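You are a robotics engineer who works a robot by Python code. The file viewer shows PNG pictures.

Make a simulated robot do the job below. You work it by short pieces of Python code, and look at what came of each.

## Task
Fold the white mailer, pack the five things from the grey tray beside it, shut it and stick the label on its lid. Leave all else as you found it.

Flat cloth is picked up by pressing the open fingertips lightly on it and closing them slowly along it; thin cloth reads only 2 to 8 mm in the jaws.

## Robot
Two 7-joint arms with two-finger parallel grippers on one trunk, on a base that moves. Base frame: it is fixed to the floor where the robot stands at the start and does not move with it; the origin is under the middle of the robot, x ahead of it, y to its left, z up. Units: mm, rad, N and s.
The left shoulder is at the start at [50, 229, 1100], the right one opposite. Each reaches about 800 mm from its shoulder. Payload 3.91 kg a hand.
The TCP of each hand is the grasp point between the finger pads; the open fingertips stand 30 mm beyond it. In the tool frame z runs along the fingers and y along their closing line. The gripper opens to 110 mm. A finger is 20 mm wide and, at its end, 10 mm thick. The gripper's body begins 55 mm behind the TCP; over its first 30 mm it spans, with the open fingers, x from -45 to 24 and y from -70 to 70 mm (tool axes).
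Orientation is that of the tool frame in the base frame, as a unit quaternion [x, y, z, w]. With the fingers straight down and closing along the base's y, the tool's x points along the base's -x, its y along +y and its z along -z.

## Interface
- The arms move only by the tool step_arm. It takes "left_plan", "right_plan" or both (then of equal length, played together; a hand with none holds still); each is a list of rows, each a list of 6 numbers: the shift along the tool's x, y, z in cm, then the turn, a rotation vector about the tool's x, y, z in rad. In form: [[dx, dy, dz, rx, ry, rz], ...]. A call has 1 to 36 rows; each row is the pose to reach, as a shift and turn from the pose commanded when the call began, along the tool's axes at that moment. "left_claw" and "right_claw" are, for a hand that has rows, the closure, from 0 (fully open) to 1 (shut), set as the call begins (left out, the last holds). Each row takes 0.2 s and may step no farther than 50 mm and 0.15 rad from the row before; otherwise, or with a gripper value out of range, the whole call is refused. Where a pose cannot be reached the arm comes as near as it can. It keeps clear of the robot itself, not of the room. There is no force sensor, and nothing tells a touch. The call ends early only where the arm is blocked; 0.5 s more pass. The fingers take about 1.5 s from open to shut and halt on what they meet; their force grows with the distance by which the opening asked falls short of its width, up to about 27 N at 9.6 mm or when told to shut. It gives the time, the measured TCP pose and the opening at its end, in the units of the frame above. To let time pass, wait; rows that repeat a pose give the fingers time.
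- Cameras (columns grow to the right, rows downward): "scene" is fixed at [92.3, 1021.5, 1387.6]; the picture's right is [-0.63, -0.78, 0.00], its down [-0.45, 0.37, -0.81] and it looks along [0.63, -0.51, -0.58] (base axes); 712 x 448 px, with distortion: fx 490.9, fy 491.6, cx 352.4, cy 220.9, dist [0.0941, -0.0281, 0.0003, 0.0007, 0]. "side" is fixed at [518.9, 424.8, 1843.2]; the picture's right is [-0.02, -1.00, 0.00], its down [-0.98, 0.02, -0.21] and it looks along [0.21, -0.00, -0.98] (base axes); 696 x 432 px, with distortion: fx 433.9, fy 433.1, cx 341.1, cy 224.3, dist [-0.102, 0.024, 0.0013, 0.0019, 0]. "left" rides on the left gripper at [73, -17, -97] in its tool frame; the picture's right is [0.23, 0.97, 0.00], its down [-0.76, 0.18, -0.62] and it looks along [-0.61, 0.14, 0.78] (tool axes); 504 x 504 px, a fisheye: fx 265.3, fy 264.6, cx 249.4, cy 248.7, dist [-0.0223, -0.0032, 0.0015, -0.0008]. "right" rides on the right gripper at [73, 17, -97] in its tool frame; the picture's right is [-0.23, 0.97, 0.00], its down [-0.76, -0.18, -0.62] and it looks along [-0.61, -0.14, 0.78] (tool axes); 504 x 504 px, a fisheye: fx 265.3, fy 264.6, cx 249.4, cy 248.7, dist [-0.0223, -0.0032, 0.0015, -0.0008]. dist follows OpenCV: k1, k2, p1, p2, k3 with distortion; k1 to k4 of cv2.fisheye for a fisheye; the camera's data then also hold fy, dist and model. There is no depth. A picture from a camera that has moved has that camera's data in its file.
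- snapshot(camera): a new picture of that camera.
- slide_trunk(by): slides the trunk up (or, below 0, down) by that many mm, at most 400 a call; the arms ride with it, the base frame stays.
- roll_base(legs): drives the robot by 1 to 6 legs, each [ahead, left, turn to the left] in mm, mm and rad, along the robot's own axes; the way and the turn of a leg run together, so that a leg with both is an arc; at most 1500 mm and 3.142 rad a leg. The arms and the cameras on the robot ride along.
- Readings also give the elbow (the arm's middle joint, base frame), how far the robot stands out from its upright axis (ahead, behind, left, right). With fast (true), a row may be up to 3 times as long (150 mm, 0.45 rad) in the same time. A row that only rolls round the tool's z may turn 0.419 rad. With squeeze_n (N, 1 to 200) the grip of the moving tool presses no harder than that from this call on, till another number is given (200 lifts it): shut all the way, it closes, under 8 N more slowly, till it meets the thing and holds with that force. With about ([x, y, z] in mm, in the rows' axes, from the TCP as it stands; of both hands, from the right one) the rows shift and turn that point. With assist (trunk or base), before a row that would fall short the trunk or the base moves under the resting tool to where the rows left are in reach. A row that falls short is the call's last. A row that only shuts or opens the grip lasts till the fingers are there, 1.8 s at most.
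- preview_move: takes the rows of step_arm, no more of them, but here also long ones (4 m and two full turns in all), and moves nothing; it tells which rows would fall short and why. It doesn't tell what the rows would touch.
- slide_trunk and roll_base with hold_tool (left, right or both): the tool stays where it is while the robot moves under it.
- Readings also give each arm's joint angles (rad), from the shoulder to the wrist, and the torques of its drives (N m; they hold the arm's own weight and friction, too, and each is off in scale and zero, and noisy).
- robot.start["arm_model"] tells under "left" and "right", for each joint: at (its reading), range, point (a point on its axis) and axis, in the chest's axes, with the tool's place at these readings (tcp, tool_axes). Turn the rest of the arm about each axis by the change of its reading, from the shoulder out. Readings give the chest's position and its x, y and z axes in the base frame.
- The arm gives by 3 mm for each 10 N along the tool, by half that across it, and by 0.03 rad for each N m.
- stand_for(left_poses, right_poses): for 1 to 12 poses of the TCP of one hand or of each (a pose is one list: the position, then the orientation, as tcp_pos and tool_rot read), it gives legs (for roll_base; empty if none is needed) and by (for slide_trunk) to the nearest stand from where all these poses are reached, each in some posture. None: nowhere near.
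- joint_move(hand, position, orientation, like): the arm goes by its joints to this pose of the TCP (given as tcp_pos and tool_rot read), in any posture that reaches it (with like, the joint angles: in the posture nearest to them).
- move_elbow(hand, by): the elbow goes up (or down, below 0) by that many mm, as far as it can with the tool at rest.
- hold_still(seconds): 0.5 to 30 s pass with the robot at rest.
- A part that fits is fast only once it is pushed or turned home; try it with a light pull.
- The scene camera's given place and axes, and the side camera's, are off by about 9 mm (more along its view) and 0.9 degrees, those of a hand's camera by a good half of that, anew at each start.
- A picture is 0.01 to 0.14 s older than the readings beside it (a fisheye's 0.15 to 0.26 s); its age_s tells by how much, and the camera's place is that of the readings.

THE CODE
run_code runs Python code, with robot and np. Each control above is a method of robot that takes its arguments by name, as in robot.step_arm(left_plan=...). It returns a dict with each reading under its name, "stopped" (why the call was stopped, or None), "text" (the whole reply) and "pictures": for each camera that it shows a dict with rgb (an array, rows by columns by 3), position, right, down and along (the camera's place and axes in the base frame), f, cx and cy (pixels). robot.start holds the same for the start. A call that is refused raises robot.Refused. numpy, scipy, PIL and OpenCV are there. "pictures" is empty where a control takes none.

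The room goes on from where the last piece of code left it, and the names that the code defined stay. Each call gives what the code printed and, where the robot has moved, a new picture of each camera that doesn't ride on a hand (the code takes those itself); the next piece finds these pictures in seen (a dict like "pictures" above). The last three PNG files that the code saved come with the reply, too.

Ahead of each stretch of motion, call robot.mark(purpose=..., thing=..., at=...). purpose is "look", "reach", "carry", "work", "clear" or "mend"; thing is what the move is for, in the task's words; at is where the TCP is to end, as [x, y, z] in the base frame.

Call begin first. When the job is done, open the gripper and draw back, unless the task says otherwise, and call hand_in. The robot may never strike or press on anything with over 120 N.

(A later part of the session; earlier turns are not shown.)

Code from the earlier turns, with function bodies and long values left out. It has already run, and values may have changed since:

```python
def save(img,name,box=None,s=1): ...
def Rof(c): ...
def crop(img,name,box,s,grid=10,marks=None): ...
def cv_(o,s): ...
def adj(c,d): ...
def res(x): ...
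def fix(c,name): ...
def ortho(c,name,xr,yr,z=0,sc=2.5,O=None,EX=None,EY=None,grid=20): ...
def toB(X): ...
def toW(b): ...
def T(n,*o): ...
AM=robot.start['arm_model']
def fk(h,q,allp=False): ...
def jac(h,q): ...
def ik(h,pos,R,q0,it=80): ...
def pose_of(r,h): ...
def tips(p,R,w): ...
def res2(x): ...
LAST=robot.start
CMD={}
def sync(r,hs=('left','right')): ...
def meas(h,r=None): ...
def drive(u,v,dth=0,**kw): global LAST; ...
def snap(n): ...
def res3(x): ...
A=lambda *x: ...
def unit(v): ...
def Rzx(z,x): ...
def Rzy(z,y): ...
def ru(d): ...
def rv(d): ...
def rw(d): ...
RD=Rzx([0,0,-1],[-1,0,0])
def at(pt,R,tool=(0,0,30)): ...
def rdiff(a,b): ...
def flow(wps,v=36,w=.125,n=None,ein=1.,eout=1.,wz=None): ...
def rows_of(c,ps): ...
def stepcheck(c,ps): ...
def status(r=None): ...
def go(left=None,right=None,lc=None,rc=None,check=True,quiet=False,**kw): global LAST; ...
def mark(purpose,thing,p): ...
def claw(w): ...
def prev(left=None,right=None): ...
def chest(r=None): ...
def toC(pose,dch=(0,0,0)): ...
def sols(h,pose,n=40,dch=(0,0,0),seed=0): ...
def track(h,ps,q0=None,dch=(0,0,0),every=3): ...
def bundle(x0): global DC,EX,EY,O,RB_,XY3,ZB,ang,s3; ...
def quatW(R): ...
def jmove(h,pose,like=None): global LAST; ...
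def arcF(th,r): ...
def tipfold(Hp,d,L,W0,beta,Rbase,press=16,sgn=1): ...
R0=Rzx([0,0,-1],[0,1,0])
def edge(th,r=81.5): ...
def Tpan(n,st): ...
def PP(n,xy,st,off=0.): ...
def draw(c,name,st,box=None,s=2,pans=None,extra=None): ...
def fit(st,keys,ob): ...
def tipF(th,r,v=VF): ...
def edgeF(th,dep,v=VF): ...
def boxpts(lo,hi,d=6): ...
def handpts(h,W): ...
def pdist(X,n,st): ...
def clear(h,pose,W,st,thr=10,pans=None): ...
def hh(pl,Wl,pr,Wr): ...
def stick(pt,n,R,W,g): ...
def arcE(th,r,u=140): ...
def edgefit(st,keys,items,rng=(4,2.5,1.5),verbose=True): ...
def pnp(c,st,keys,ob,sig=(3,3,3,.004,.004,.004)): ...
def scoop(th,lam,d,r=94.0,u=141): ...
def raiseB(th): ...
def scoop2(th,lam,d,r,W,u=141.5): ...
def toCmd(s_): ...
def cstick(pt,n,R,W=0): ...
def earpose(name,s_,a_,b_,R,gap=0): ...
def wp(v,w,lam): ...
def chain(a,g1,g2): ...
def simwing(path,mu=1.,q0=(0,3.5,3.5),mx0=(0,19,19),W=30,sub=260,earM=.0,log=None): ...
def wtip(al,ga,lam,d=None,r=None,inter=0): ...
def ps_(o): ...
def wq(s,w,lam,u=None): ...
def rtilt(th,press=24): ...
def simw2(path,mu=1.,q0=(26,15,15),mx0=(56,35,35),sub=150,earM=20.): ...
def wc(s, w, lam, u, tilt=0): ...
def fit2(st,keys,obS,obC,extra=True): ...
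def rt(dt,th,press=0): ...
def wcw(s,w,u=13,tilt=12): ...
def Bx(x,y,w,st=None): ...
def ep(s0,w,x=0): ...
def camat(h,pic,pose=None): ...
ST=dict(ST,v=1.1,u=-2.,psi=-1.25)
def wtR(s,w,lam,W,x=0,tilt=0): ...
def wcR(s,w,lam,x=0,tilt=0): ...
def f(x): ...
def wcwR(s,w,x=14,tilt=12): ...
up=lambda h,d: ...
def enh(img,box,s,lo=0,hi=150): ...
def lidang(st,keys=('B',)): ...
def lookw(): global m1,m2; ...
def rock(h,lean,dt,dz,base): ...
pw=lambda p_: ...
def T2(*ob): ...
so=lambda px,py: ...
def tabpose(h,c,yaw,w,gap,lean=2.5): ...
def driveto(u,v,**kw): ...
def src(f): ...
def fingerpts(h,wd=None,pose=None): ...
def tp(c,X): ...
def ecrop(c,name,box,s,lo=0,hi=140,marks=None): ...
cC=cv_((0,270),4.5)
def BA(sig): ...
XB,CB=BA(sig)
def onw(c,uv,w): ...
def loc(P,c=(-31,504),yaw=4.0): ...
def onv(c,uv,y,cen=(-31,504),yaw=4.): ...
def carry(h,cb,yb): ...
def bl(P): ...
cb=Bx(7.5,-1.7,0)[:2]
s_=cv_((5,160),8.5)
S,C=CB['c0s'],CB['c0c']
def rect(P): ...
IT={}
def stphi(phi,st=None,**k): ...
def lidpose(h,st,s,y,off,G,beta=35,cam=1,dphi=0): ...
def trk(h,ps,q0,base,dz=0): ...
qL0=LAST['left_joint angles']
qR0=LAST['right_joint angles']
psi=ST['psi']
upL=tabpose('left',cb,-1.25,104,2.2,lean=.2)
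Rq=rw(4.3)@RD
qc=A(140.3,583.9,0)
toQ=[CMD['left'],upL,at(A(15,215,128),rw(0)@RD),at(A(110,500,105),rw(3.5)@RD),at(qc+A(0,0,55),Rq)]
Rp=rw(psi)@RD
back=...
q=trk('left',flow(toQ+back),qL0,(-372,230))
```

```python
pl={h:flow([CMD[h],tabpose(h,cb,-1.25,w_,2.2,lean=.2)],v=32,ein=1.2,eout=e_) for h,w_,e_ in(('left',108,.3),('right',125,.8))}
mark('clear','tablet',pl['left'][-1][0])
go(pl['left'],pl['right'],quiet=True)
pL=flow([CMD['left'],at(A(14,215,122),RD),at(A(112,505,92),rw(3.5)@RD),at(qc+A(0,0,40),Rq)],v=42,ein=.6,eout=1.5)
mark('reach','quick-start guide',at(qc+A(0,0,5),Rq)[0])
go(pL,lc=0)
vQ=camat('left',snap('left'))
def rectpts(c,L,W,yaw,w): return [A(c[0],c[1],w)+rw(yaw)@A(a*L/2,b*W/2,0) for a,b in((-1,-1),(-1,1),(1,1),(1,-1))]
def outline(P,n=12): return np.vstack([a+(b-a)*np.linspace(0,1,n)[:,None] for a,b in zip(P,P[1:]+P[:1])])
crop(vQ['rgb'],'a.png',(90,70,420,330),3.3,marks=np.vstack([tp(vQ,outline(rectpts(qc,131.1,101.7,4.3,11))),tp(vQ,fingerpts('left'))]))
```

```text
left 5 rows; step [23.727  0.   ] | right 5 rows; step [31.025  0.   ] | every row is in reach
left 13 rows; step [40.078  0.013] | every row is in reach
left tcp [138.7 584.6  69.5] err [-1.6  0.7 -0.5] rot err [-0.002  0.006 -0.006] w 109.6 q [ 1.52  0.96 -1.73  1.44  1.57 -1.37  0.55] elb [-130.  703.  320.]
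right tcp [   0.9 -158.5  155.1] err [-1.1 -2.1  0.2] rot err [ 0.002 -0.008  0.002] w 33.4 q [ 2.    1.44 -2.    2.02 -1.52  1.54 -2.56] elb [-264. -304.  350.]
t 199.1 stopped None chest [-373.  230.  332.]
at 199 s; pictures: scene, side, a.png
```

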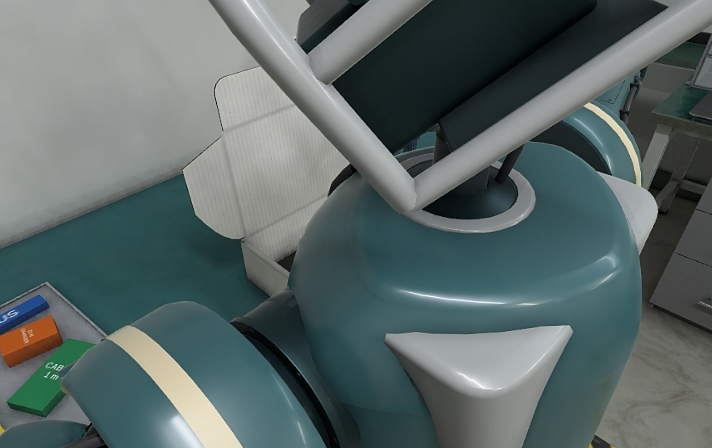

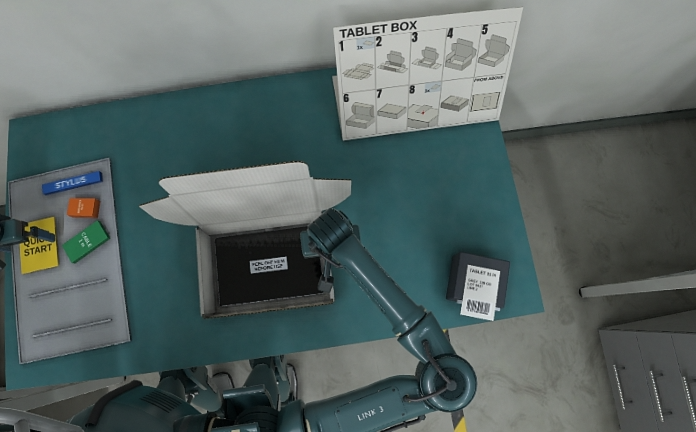

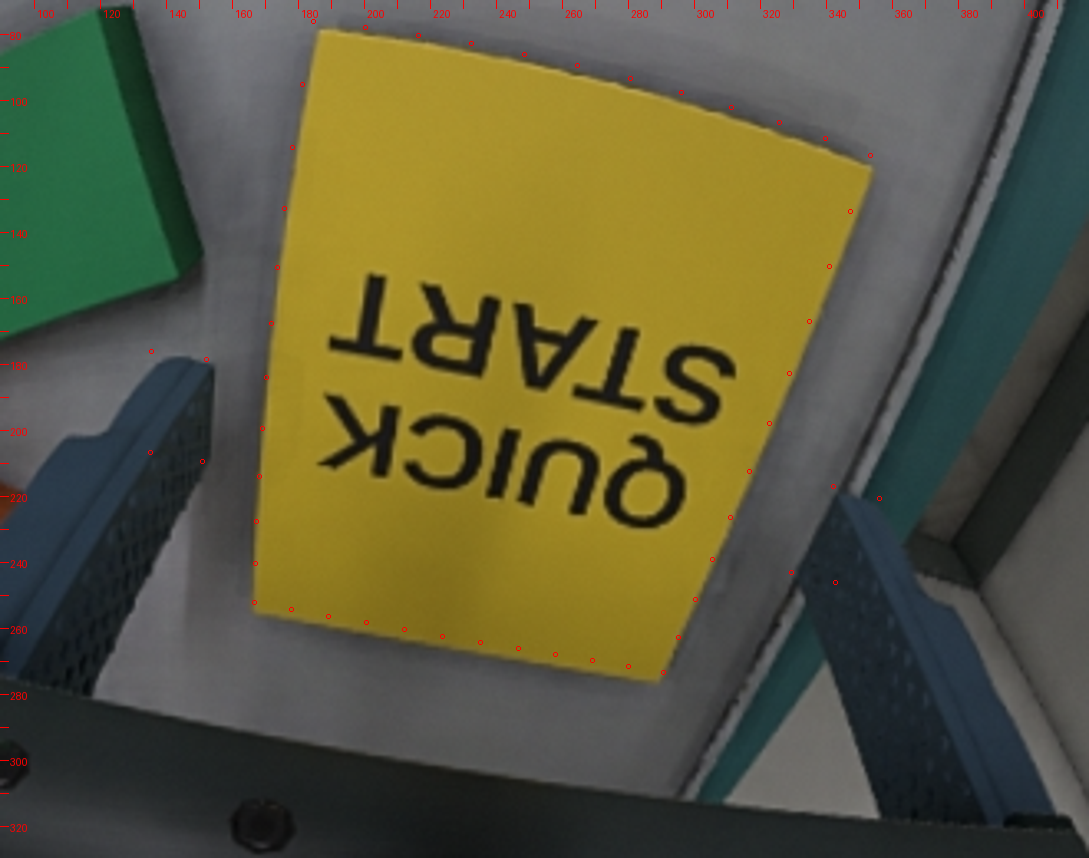

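```python
qc=A(141.8,583.8,0)
go(flow([CMD['left'],at(qc+A(0,0,5.2),Rq)],v=16,eout=1.5),quiet=True)
go([CMD['left']],lc=1,squeeze_n=14,check=False)
v_=camat('left',snap('left'));save(v_['rgb'],'a.png',s=1.8)
```

```text
left 4 rows; step [14.185  0.   ] | every row is in reach
left tcp [141.8 583.3  37.1] err [ 0.  -0.5  1.9] rot err [0.    0.    0.002] w 99.4 q [ 1.45  0.94 -1.73  1.41  1.54 -1.31  0.55] elb [-127.  699.  305.]
right tcp [   0.7 -158.5  155.1] err [-1.3 -2.2  0.2] rot err [ 0.002 -0.008  0.002] w 33.4 q [ 2.    1.44 -2.    2.02 -1.52  1.54 -2.56] elb [-264. -304.  350.]
t 201.2 stopped None chest [-373.  230.  332.]
at 201 s; pictures: scene, side, a.png
```

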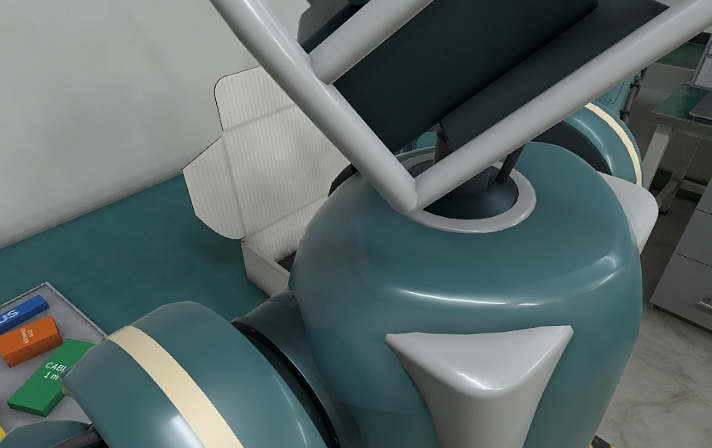

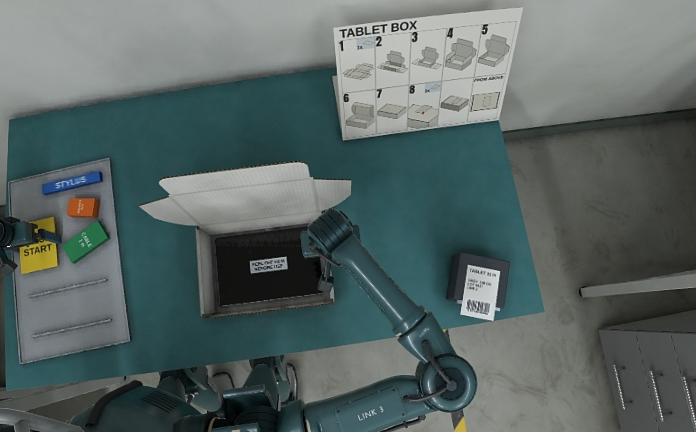

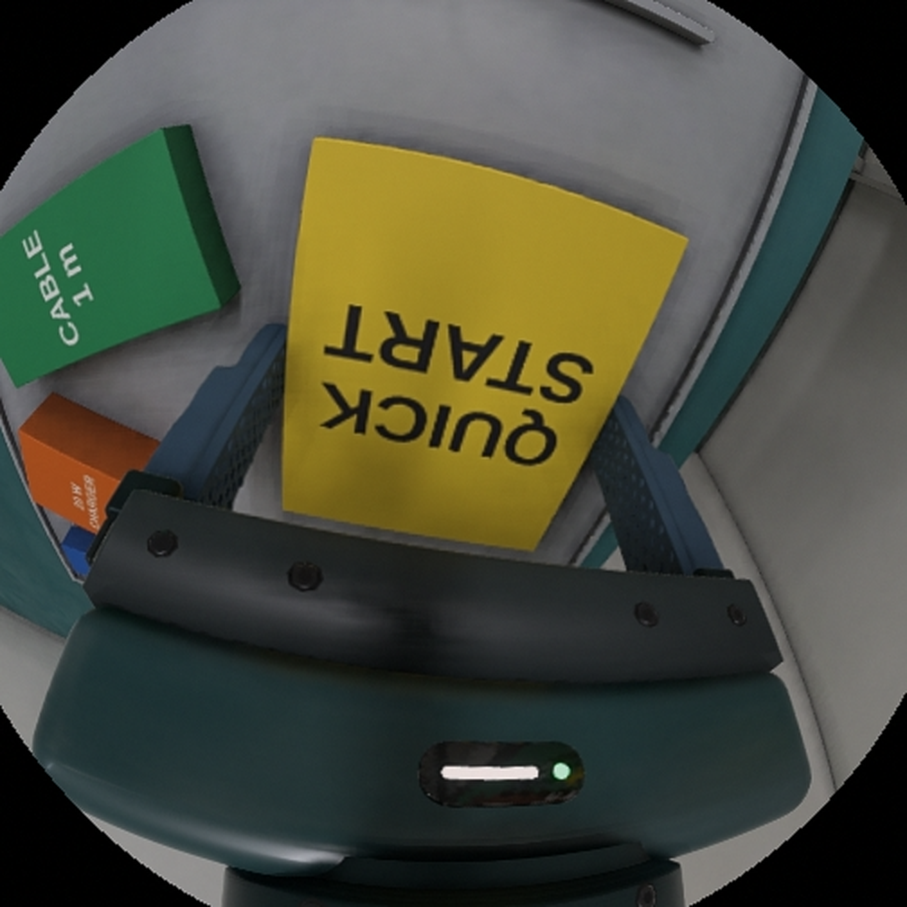

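```python
pq=Bx(21,61,15)
pL=flow([CMD['left'],at(qc+A(-2,-5,42),Rq),at(A(75,460,106),rw(3)@RD),at(A(10,300,118),rw(1)@RD),at(Bx(10,115,116),Rp),at(Bx(18,62,84),Rp),at(pq+A(0,0,22),Rp),at(pq,Rp)],v=38,ein=1.5,eout=2.2)
mark('carry','quick-start guide',pL[-1][0])
go(pL)
v_=camat('left',snap('left'));save(v_['rgb'],'a.png',s=1.8)
```

```text
left 21 rows; step [37.028  0.01 ] | every row is in reach
left tcp [17.5 61.  45. ] err [-2.9 -0.6  0. ] rot err [ 0.004  0.004 -0.002] w 99.4 q [ 1.47 -0.3  -1.78  1.16  1.56 -1.37  1.44] elb [-34. 352. 297.]
right tcp [   1.  -158.5  155.5] err [-1.  -2.1  0.6] rot err [ 0.002 -0.008  0.002] w 33.4 q [ 2.01  1.44 -2.    2.02 -1.52  1.54 -2.56] elb [-265. -303.  348.]
t 205.9 stopped None chest [-372.  231.  330.]
at 206 s; pictures: scene, side, a.png
```

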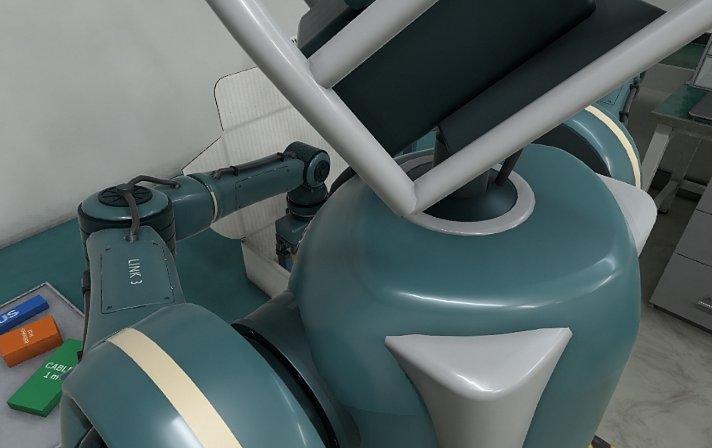

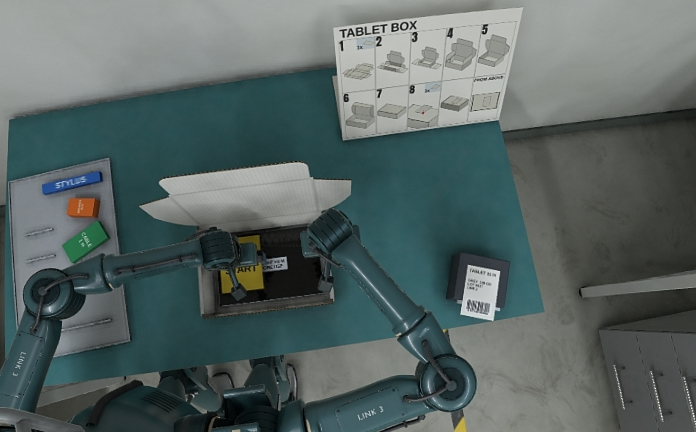

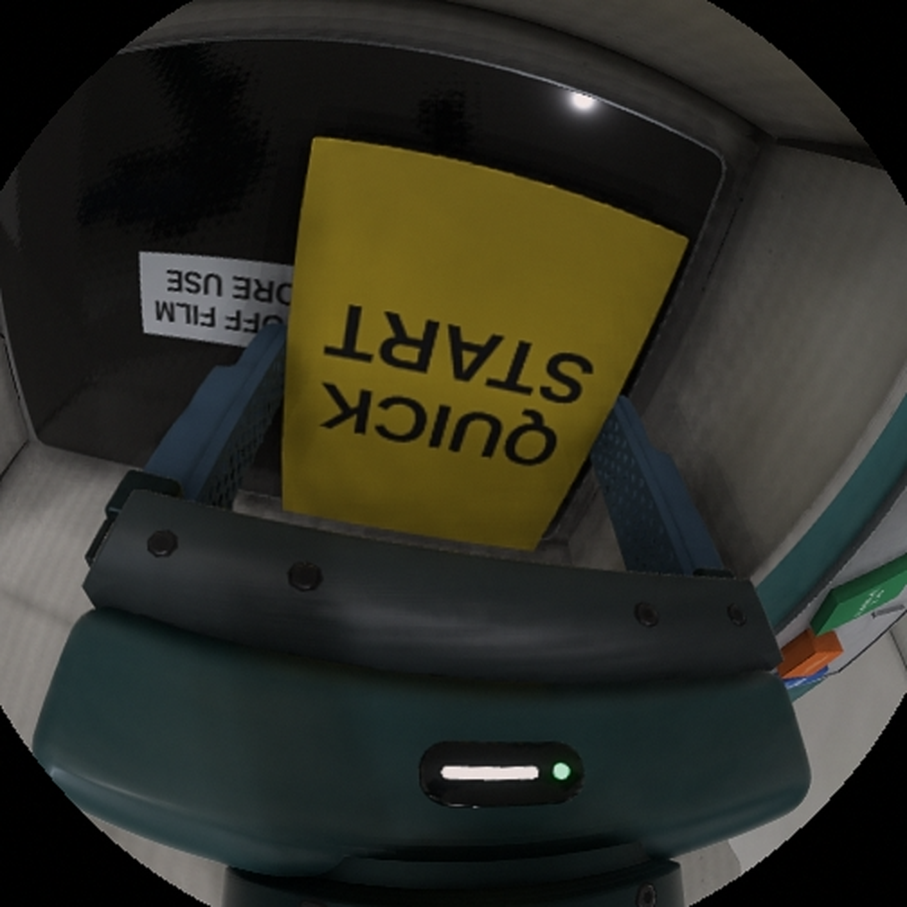

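```python
mark('clear','quick-start guide',at(Bx(16,70,105),Rp)[0])
go([CMD['left']]+flow([CMD['left'],at(pq+A(0,0,30),Rp),at(Bx(16,68,100),Rp)],v=36,ein=1.5,eout=.2),lc=0,quiet=True)
sc_=A(293,487.5,0);Rs=rw(4)@rv(-8)@R0
pL=flow([CMD['left'],at(A(12,150,122),rw(-8)@RD),at(A(35,300,120),rw(-32)@RD),at(A(200,450,90),rw(-70)@RD),at(sc_+A(-4,0,48),Rs)],v=44,w=.14,ein=.5,eout=1.5)
for p in pL[::2]:
    s=clear('left',p,90,ST,thr=15)
    if s:print(p[0].round(),s)
mark('reach','stylus',at(sc_+A(0,0,6),Rs)[0])
go(pL,lc=claw(44),squeeze_n=200)
vS=camat('left',snap('left'))
crop(vS['rgb'],'a.png',(110,50,390,330),3.3,marks=np.vstack([tp(vS,outline(rectpts(sc_,27,159,4,16.5))),tp(vS,fingerpts('left'))]))
```

```text
left 5 rows; step [28.388  0.   ] | every row is in reach
left 15 rows; step [41.03  0.13] | every row is in reach
left tcp [284.5 486.5  74.5] err [-0.3 -0.7 -3.2] rot err [ 0.004  0.009 -0.004] w 44.2 q [ 1.47  0.39 -1.61  0.71  1.52 -1.33 -1.17] elb [-30. 561. 301.]
right tcp [   0.9 -158.5  155.2] err [-1.1 -2.1  0.3] rot err [ 0.002 -0.008  0.002] w 33.4 q [ 2.02  1.44 -2.01  2.02 -1.52  1.54 -2.56] elb [-265. -303.  347.]
t 210.9 stopped None chest [-372.  230.  331.]
at 211 s; pictures: scene, side, a.png
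```

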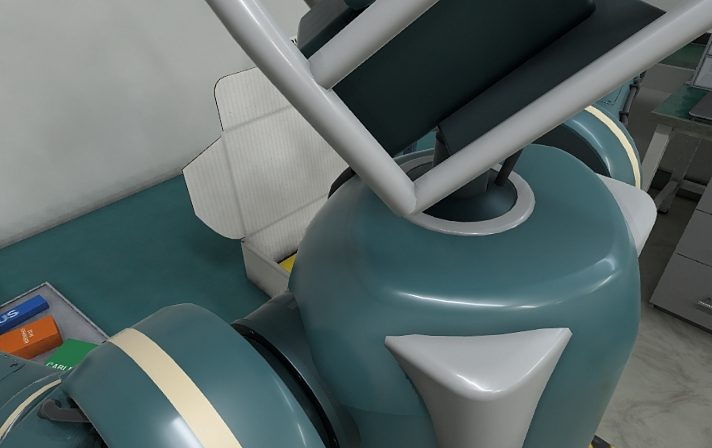

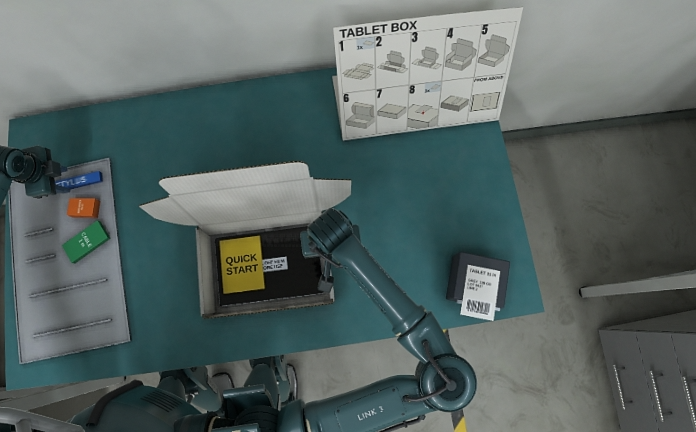

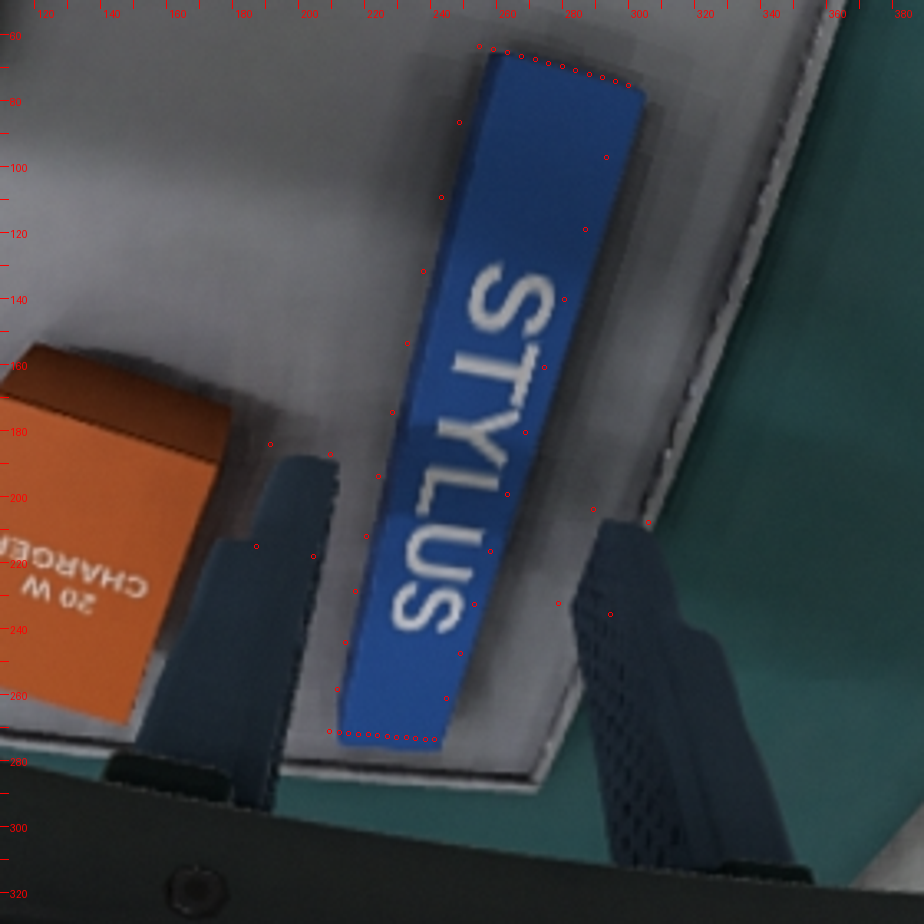

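```python
sc_=A(294.3,487,0)
go(flow([CMD['left'],at(sc_+A(0,0,10),Rs)],v=18,eout=1.5),quiet=True)
go([CMD['left']],lc=1,squeeze_n=14,check=False)
v_=camat('left',snap('left'));crop(v_['rgb'],'a.png',(110,30,390,330),3)
```

```text
left 4 rows; step [15.626  0.   ] | every row is in reach
left tcp [287.4 487.2  40.5] err [-2.7  0.5  0.8] rot err [ 0.004  0.009 -0.006] w 26.3 q [ 1.41  0.34 -1.6   0.6   1.5  -1.27 -1.23] elb [-25. 543. 282.]
right tcp [   0.8 -158.5  155.2] err [-1.2 -2.1  0.3] rot err [ 0.002 -0.008  0.002] w 33.4 q [ 2.02  1.44 -2.01  2.02 -1.52  1.54 -2.56] elb [-265. -303.  347.]
t 213.3 stopped None chest [-373.  230.  331.]
at 213 s; pictures: scene, side, a.png
```

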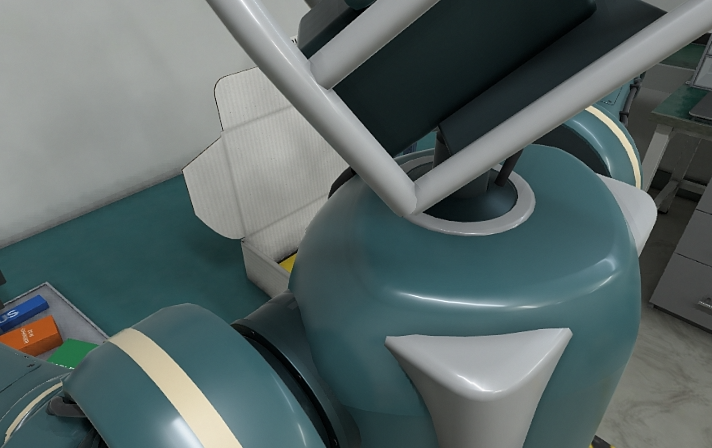

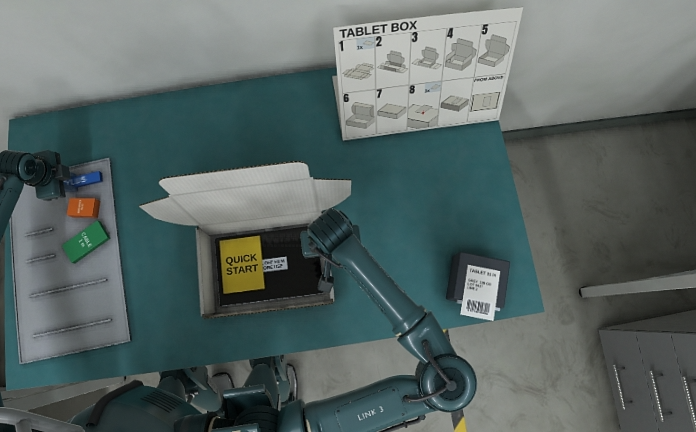

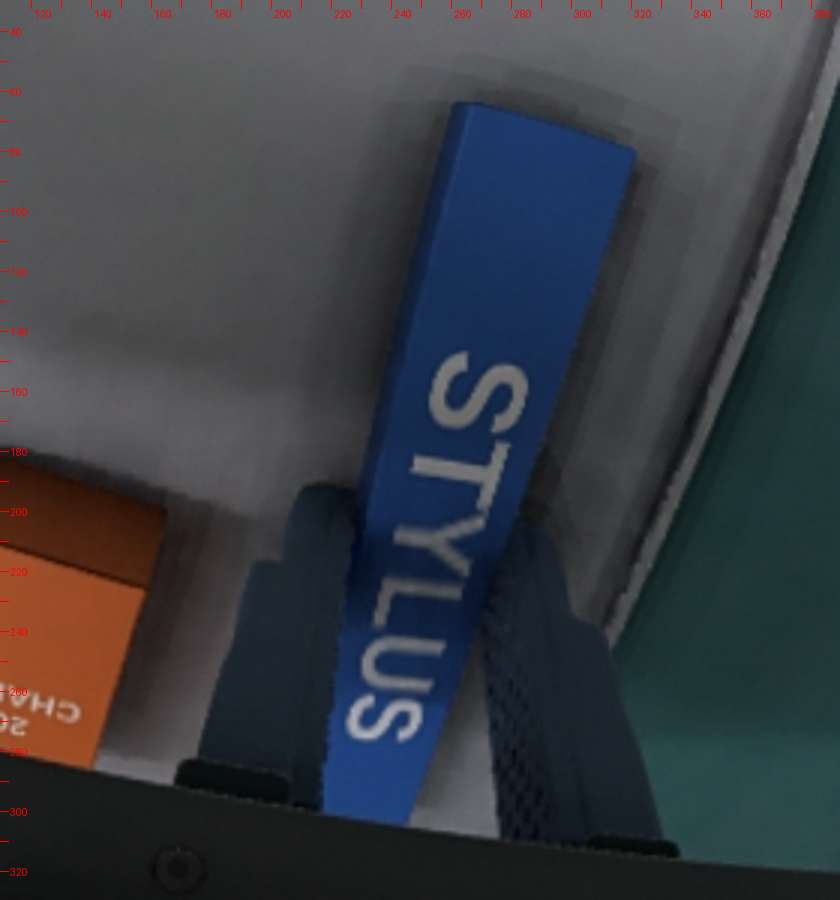

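```python
BB=(-440,58);Rp0=rw(psi)@R0
ps_=Bx(-61.5,-8,0);dB=A(BB[0]+372,BB[1]-230,0)
pL=flow([CMD['left'],at(sc_+A(-8,-2,55),Rs),at(A(150,440,112),rw(2)@rv(-3)@R0),at(A(25,310,120),R0),at(ps_-dB+A(0,0,116),Rp0)],v=42,ein=1.3,eout=1)
for p in pL[::1]:
    s=clear('left',p,28,ST,thr=18)
    if s:print(p[0].round(),s)
mark('carry','stylus',at(ps_+A(0,0,19),Rp0)[0])
go(pL,quiet=True)
driveto(*BB)
vS=camat('left',snap('left'));draw(vS,'a.png',ST,s=2,pans=['base','F','B','sL','sR','iL','iR'])
cs=fix(snap('side'),'side');cc=fix(snap('scene'),'scene')
```

```text
left 15 rows; step [39.022  0.027] | every row is in reach
None [194.8, 601.7, 0.124] [-440.814   60.415 -778.482]
left tcp [-63.9  -4.8 146. ] err [ 0.9 -0.5  0. ] rot err [-0.004  0.007  0.001] w 26.3 q [ 1.64  0.08 -1.62  1.66  1.64 -1.51 -0.01] elb [-79. 295. 349.]
right tcp [ -67.6 -328.9  155.3] err [ 0.5 -1.8  0.4] rot err [ 0.004 -0.01   0.001] w 33.4 q [ 2.02  1.44 -2.01  2.02 -1.51  1.54 -2.56] elb [-334. -473.  347.]
t 219.0 stopped None chest [-440.   64.  329.]
at 219 s; pictures: scene, side, a.png
```

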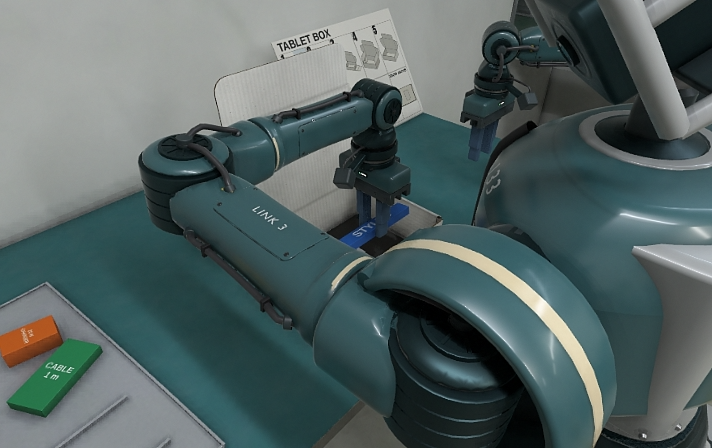

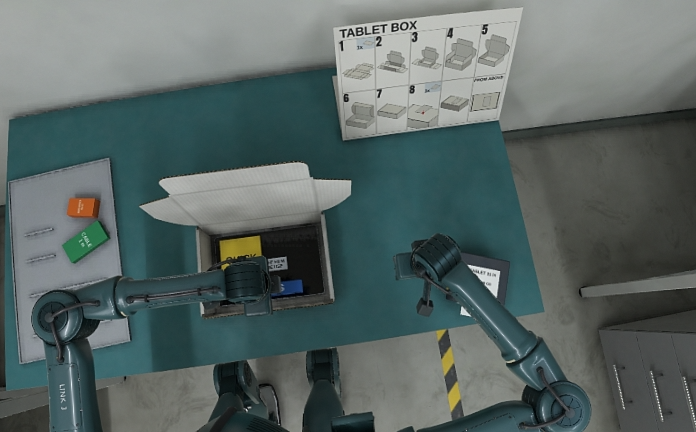

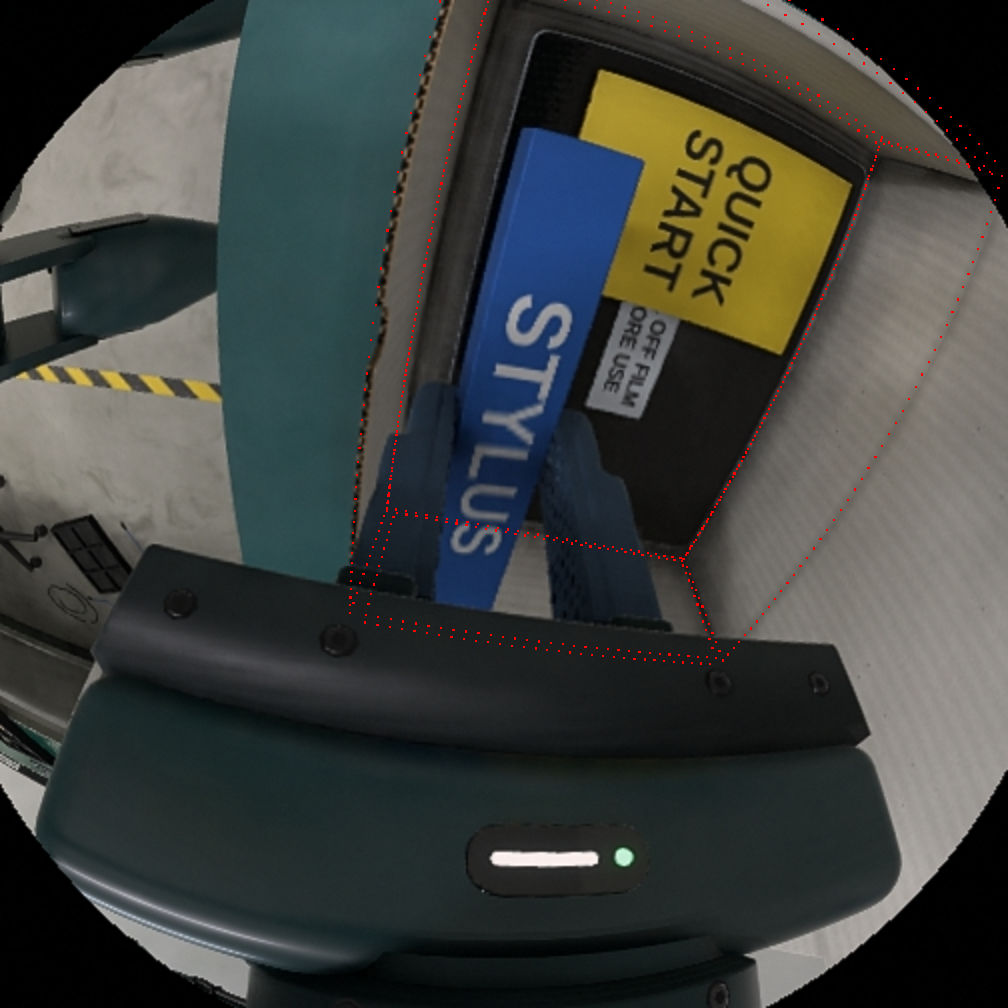

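```python
h2=cv_((0,0),2)
print('guide',[bl(onw(vS,h2(*p),20)) for p in[(598,69),(578,137),(853,184),(782,355),(604,296)]])
print('tablet',[bl(onw(vS,h2(*p),12)) for p in[(527,50),(462,330),(868,185),(686,548)]])
print('stylus',[bl(onw(vS,h2(*p),122.5)) for p in[(530,128),(644,158),(490,610),(443,600)]])
print('tips',[bl(x) for x in fingerpts('left')[:8:2]],[bl(onw(vS,h2(*p),116)) for p in[(459,385),(570,410)]])
```

```text
guide [array([-49.2, 109.5,  20. ]), array([-49.3,  77.5,  20. ]), array([ 78.1, 110.1,  20. ]), array([77.6, 12.8, 20. ]), array([-19.3,  12.4,  20. ])]
tablet [array([-77.7, 111.3,  12. ]), array([-75.7, -21.6,  12. ]), array([ 92.6, 115.9,  12. ]), array([  88.4, -127.2,   12. ])]
stylus [array([-72.7,  72. , 122.5]), array([-47.1,  72.7, 122.5]), array([-47.8, -78.7, 122.5]), array([-65.1, -77.2, 122.5])]
tips [array([-49.8, -17. , 115.9]), array([-49.8,   3. , 115.9]), array([-76.1, -16.9, 116.1]), array([-76.1,   3.1, 116.1])] [array([-74.3,   2.7, 116. ]), array([-43.2,   2.1, 116. ])]
at 219 s; pictures: none, as the robot has not moved
```

```python
tipnow=CMD['left'][0]+CMD['left'][1]@A(0,0,30);print(tipnow)
ps_=A(tipnow[0]-4.8,tipnow[1]-1,0);Rs2=rw(psi)@rv(1.5)@R0
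pL=flow([CMD['left'],at(ps_+A(2,0,70),Rs2),at(ps_+A(0,0,34),Rs2),at(ps_+A(0,0,18.5),Rs2)],v=26,ein=1,eout=2.2)
go(pL)
v_=camat('left',snap('left'));save(v_['rgb'],'a.png',s=2)
```

```text
[-64.86   -4.375 116.   ]
left 6 rows; step [24.821  0.015] | every row is in reach
left tcp [-71.   -6.4  47.8] err [-2.1 -1.  -0.7] rot err [-0.001  0.002 -0.002] w 26.3 q [ 1.48  0.06 -1.77  1.62  1.5  -1.37 -0.02] elb [-80. 287. 298.]
right tcp [ -68.6 -329.6  154.6] err [-0.5 -2.5 -0.3] rot err [ 0.004 -0.008  0.001] w 33.4 q [ 2.03  1.44 -2.    2.02 -1.51  1.55 -2.56] elb [-332. -474.  346.]
t 220.5 stopped None chest [-440.   62.  327.]
at 221 s; pictures: scene, side, a.png
```

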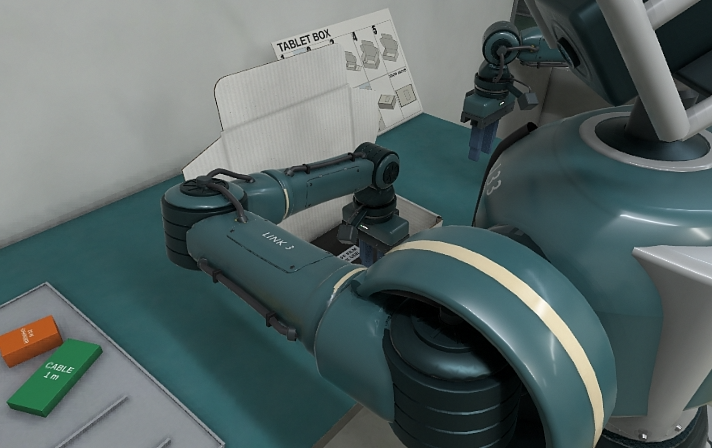

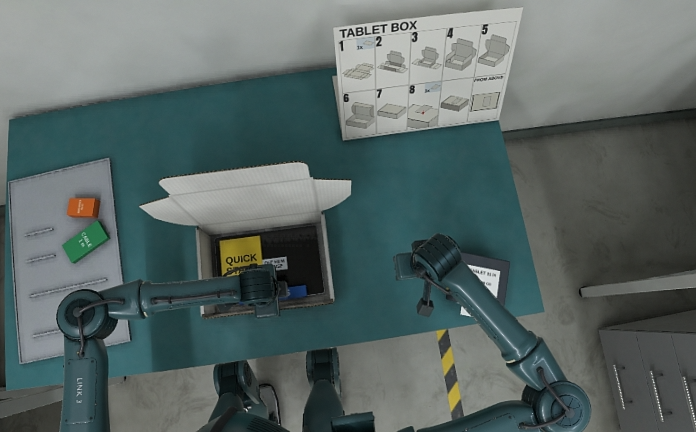

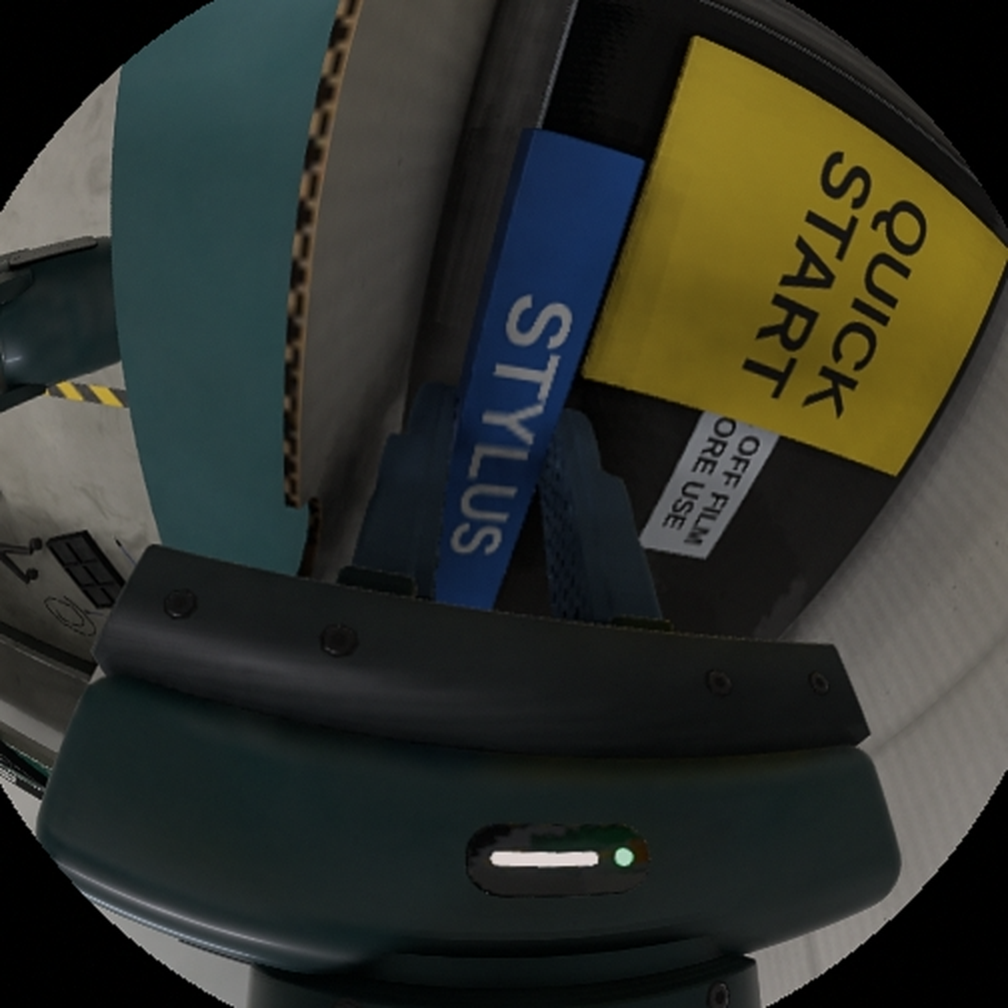

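```python
mark('clear','stylus',at(ps_+A(8,10,100),Rp0)[0])
go([CMD['left']]*2+flow([CMD['left'],at(ps_+A(0,0,34),Rs2),at(ps_+A(8,10,98),Rp0)],v=36,ein=1.5,eout=.2),lc=claw(32),quiet=True)
cc_=A(130.2,452,0);Rc=rw(27.8)@R0
pL=flow([CMD['left'],at(A(-45,90,120),rw(3)@R0),at(A(0,260,118),rw(12)@R0),at(A(105,425,88),rw(25)@R0),at(cc_+A(0,0,48),Rc)],v=44,w=.14,ein=.5,eout=1.5)
for p in pL[::1]:
    s=clear('left',p,72,ST,thr=15)
    if s:print(p[0].round(),s)
mark('reach','cable',at(cc_+A(0,0,6),Rc)[0])
go(pL,lc=claw(72),squeeze_n=200)
vC=camat('left',snap('left'))
chc=A(218,453,0)
crop(vC['rgb'],'a.png',(130,60,480,340),3,marks=np.vstack([tp(vC,outline(rectpts(cc_,54,110.4,27.8,17))),tp(vC,outline(rectpts(chc,45.3,69.7,-9.5,30))),tp(vC,fingerpts('left'))]))
```

```text
left 6 rows; step [26.791  0.016] | every row is in reach
left 14 rows; step [40.403  0.047] | every row is in reach
left tcp [130.4 451.3  74.5] err [ 0.2 -0.7 -3.5] rot err [-0.004  0.008 -0.005] w 71.4 q [ 1.5   0.81 -1.66  1.03  1.61 -1.42 -0.86] elb [-161.  500.  310.]
right tcp [ -68.6 -329.7  154.6] err [-0.5 -2.6 -0.3] rot err [ 0.004 -0.01   0.001] w 33.4 q [ 2.02  1.44 -2.01  2.02 -1.51  1.54 -2.56] elb [-331. -473.  347.]
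t 225.9 stopped None chest [-440.   61.  330.]
at 226 s; pictures: scene, side, a.png
```

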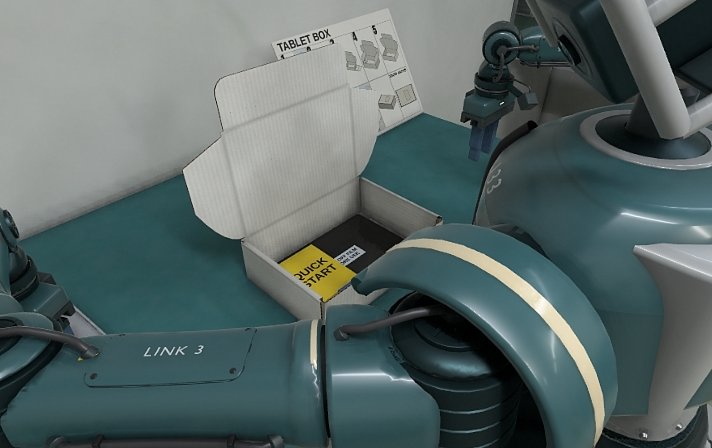

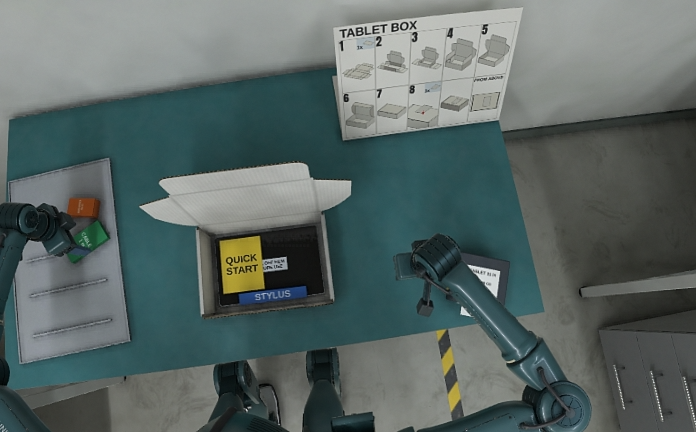

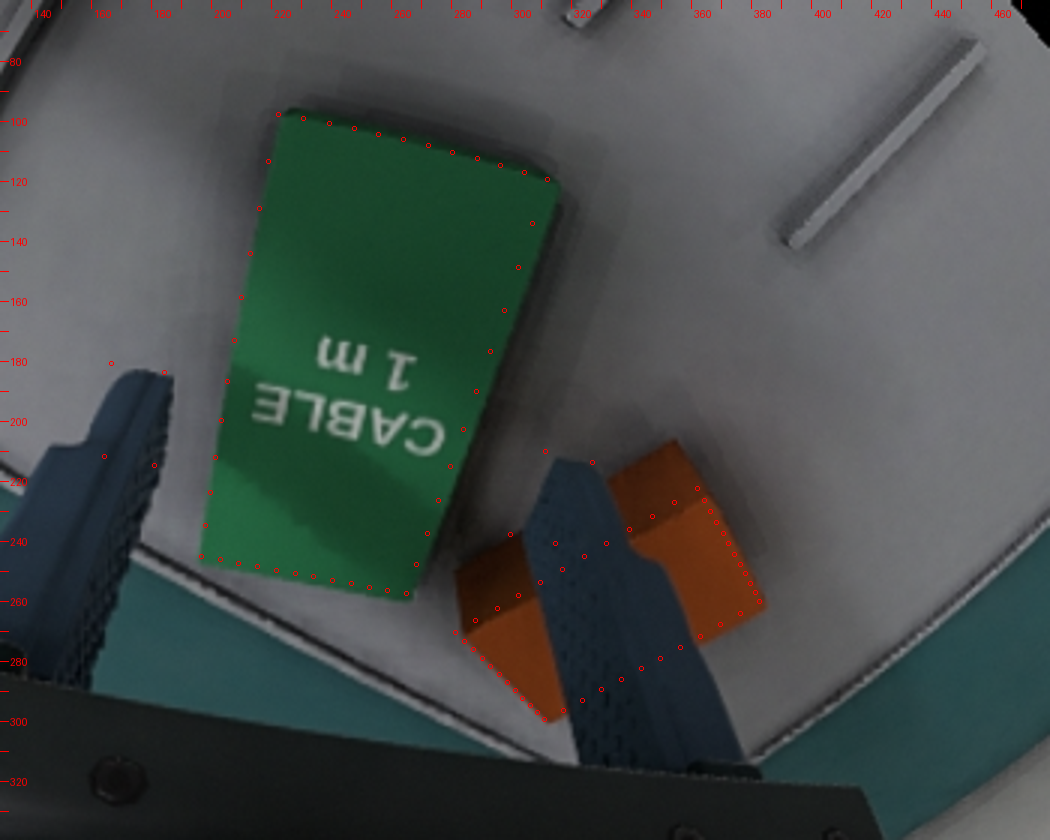

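```python
go(flow([CMD['left'],at(cc_+A(0,0,7.5),Rc)],v=18,eout=1.5),quiet=True)
r=go([CMD['left']],lc=1,squeeze_n=14,check=False)
assert 48<r['left_width']<58
pc=Bx(-8,-50,0)
pL=flow([CMD['left'],at(cc_+A(-3,-3,45),Rc),at(A(70,385,108),rw(20)@R0),at(A(0,260,120),rw(10)@R0),at(Bx(-8,60,116),rw(1)@R0),at(pc+A(0,8,80),Rp0),at(pc+A(0,0,36),Rp0),at(pc+A(0,0,16.5),Rp0)],v=40,ein=1.3,eout=2.2)
for p in pL[::1]:
    s=clear('left',p,54,ST,thr=10,pans=['lid','dL','dR','tuck','F','B','sL','sR'])
    if s:print(p[0].round(),s)
mark('carry','cable',pL[-1][0])
go(pL)
v_=camat('left',snap('left'));save(v_['rgb'],'a.png',s=2)
```

```text
left 4 rows; step [16.493  0.   ] | every row is in reach
left tcp [132.  449.7  35.6] err [ 1.8 -2.3 -1.9] rot err [0.002 0.003 0.004] w 54.1 q [ 1.44  0.78 -1.71  1.    1.62 -1.33 -0.86] elb [-154.  493.  298.]
right tcp [ -68.9 -329.8  154.6] err [-0.8 -2.6 -0.3] rot err [ 0.004 -0.01   0.001] w 33.4 q [ 2.02  1.44 -2.01  2.02 -1.51  1.54 -2.56] elb [-331. -473.  347.]
t 228.3 stopped None chest [-441.   60.  330.]
left 19 rows; step [40.085  0.059] | every row is in reach
left tcp [-11.9 -50.7  45.5] err [-0.8 -2.  -1. ] rot err [-0.004  0.005  0.007] w 53.7 q [ 1.45 -0.11 -1.74  1.25  1.51 -1.38 -0.21] elb [-87. 235. 293.]
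right tcp [ -68.6 -329.6  154.5] err [-0.5 -2.5 -0.4] rot err [ 0.004 -0.008  0.001] w 33.4 q [ 2.02  1.44 -2.01  2.02 -1.52  1.54 -2.56] elb [-335. -473.  354.]
t 233.1 stopped None chest [-440.   62.  332.]
at 233 s; pictures: scene, side, a.png
```

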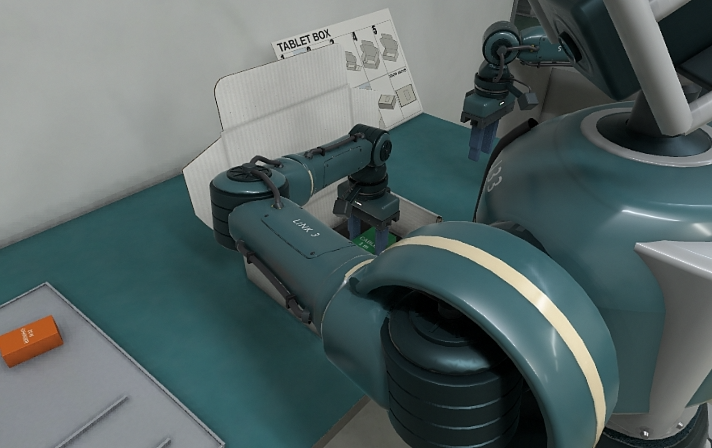

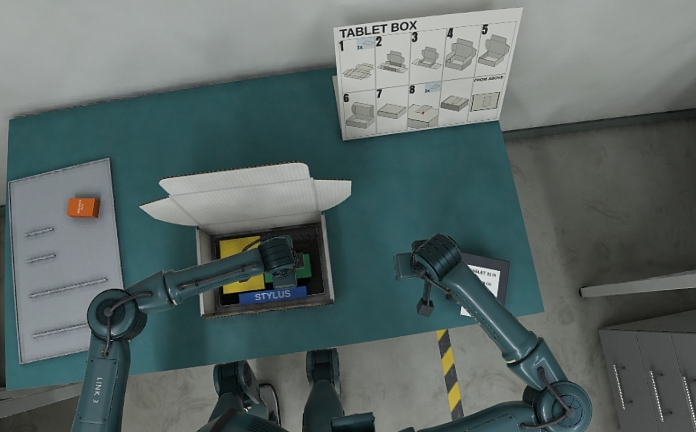

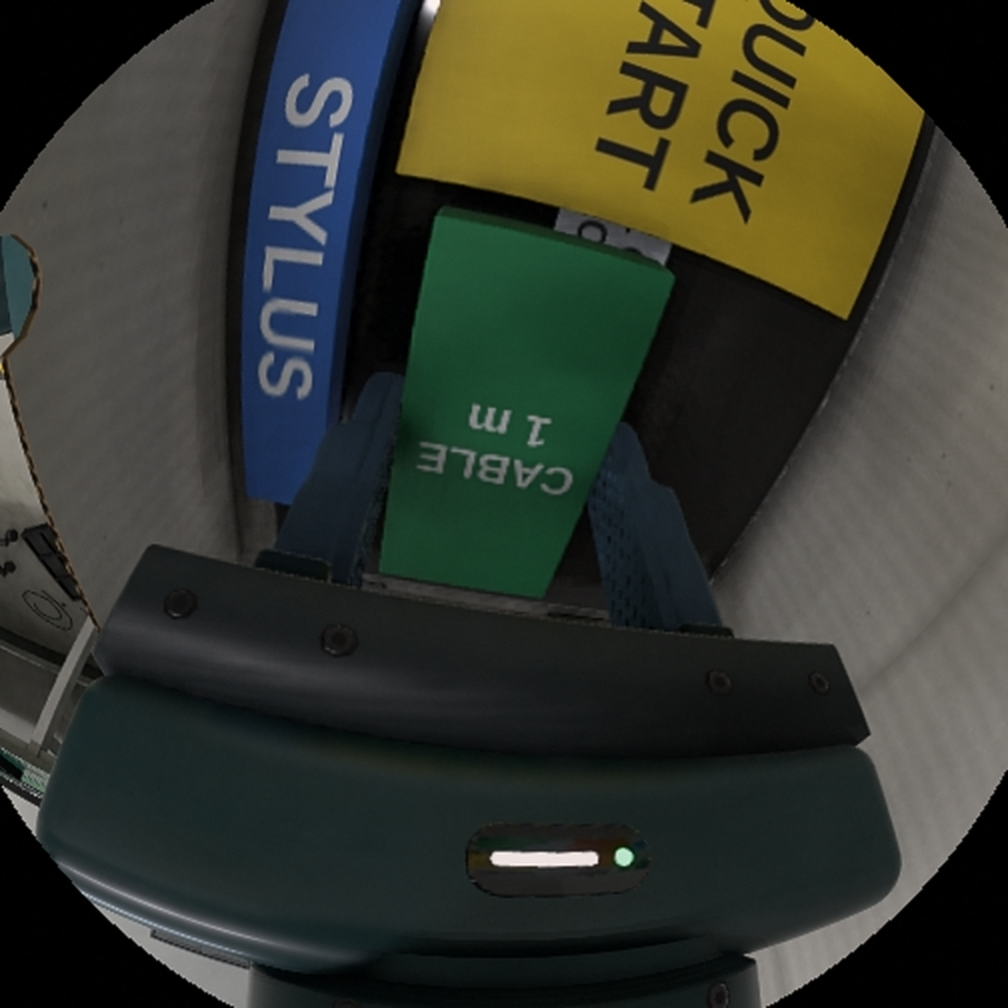

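```python
mark('clear','cable',at(pc+A(0,10,98),Rp0)[0])
go([CMD['left']]*2+flow([CMD['left'],at(pc+A(0,0,34),Rp0),at(pc+A(0,12,98),rw(3)@R0)],v=36,ein=1.5,eout=.2),lc=claw(60),quiet=True)
chc=A(221,452.3,0);Rh=rw(-9.5)@rv(-16)@RD
pL=flow([CMD['left'],at(A(-8,50,120),rw(18)@R0),at(A(15,260,122),rw(45)@R0),at(A(160,430,95),rw(-18)@rv(-11)@RD),at(chc+A(-10,1.5,52),Rh)],v=44,w=.14,ein=.5,eout=1.5)
for p in pL[::1]:
    s=clear('left',p,88,ST,thr=15)
    if s:print(p[0].round(),s)
ph=Bx(57,-46,0);Rhp=rw(psi)@rv(-16)@RD
pB=flow([at(chc+A(0,0,11),Rh),at(chc+A(-8,-2,50),Rh),at(A(130,385,112),Rh),at(A(40,260,124),rw(-6)@rv(-16)@RD),at(Bx(38,60,122),Rhp),at(ph+A(-8,8,85),Rhp),at(ph+A(0,0,40),Rhp),at(ph+A(0,0,20),Rhp)],v=40,ein=1.3,eout=2.2)
for p in pB[::1]:
    s=clear('left',p,76,ST,thr=14,pans=['lid','dL','dR','tuck','F','B','sL','sR'])
    if s:print(p[0].round(),s)
assert prev(pL+pB)
mark('reach','charger',pB[0][0])
go(pL,lc=claw(88),squeeze_n=200)
vC=camat('left',snap('left'))
crop(vC['rgb'],'a.png',(130,90,400,320),3.6,marks=np.vstack([tp(vC,outline(rectpts(A(218,453,0),45.3,69.7,-9.5,30))),tp(vC,fingerpts('left'))]))
```

```text
left 6 rows; step [27.421  0.047] | every row is in reach
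left 35 rows; step [43.141  0.123] | every row is in reach
left 15 rows; step [43.141  0.123] | every row is in reach
left tcp [205.2 455.3  76.6] err [ 2.3  0.1 -4.2] rot err [-0.003  0.011 -0.001] w 87.5 q [ 1.47  0.71 -1.63  0.82  1.62 -1.16 -0.06] elb [-139.  478.  305.]
right tcp [ -68.5 -329.7  154.6] err [-0.4 -2.6 -0.3] rot err [ 0.004 -0.01   0.001] w 33.4 q [ 2.02  1.44 -2.01  2.02 -1.52  1.54 -2.56] elb [-336. -472.  346.]
t 238.6 stopped None chest [-440.   62.  331.]
at 239 s; pictures: scene, side, a.png
```

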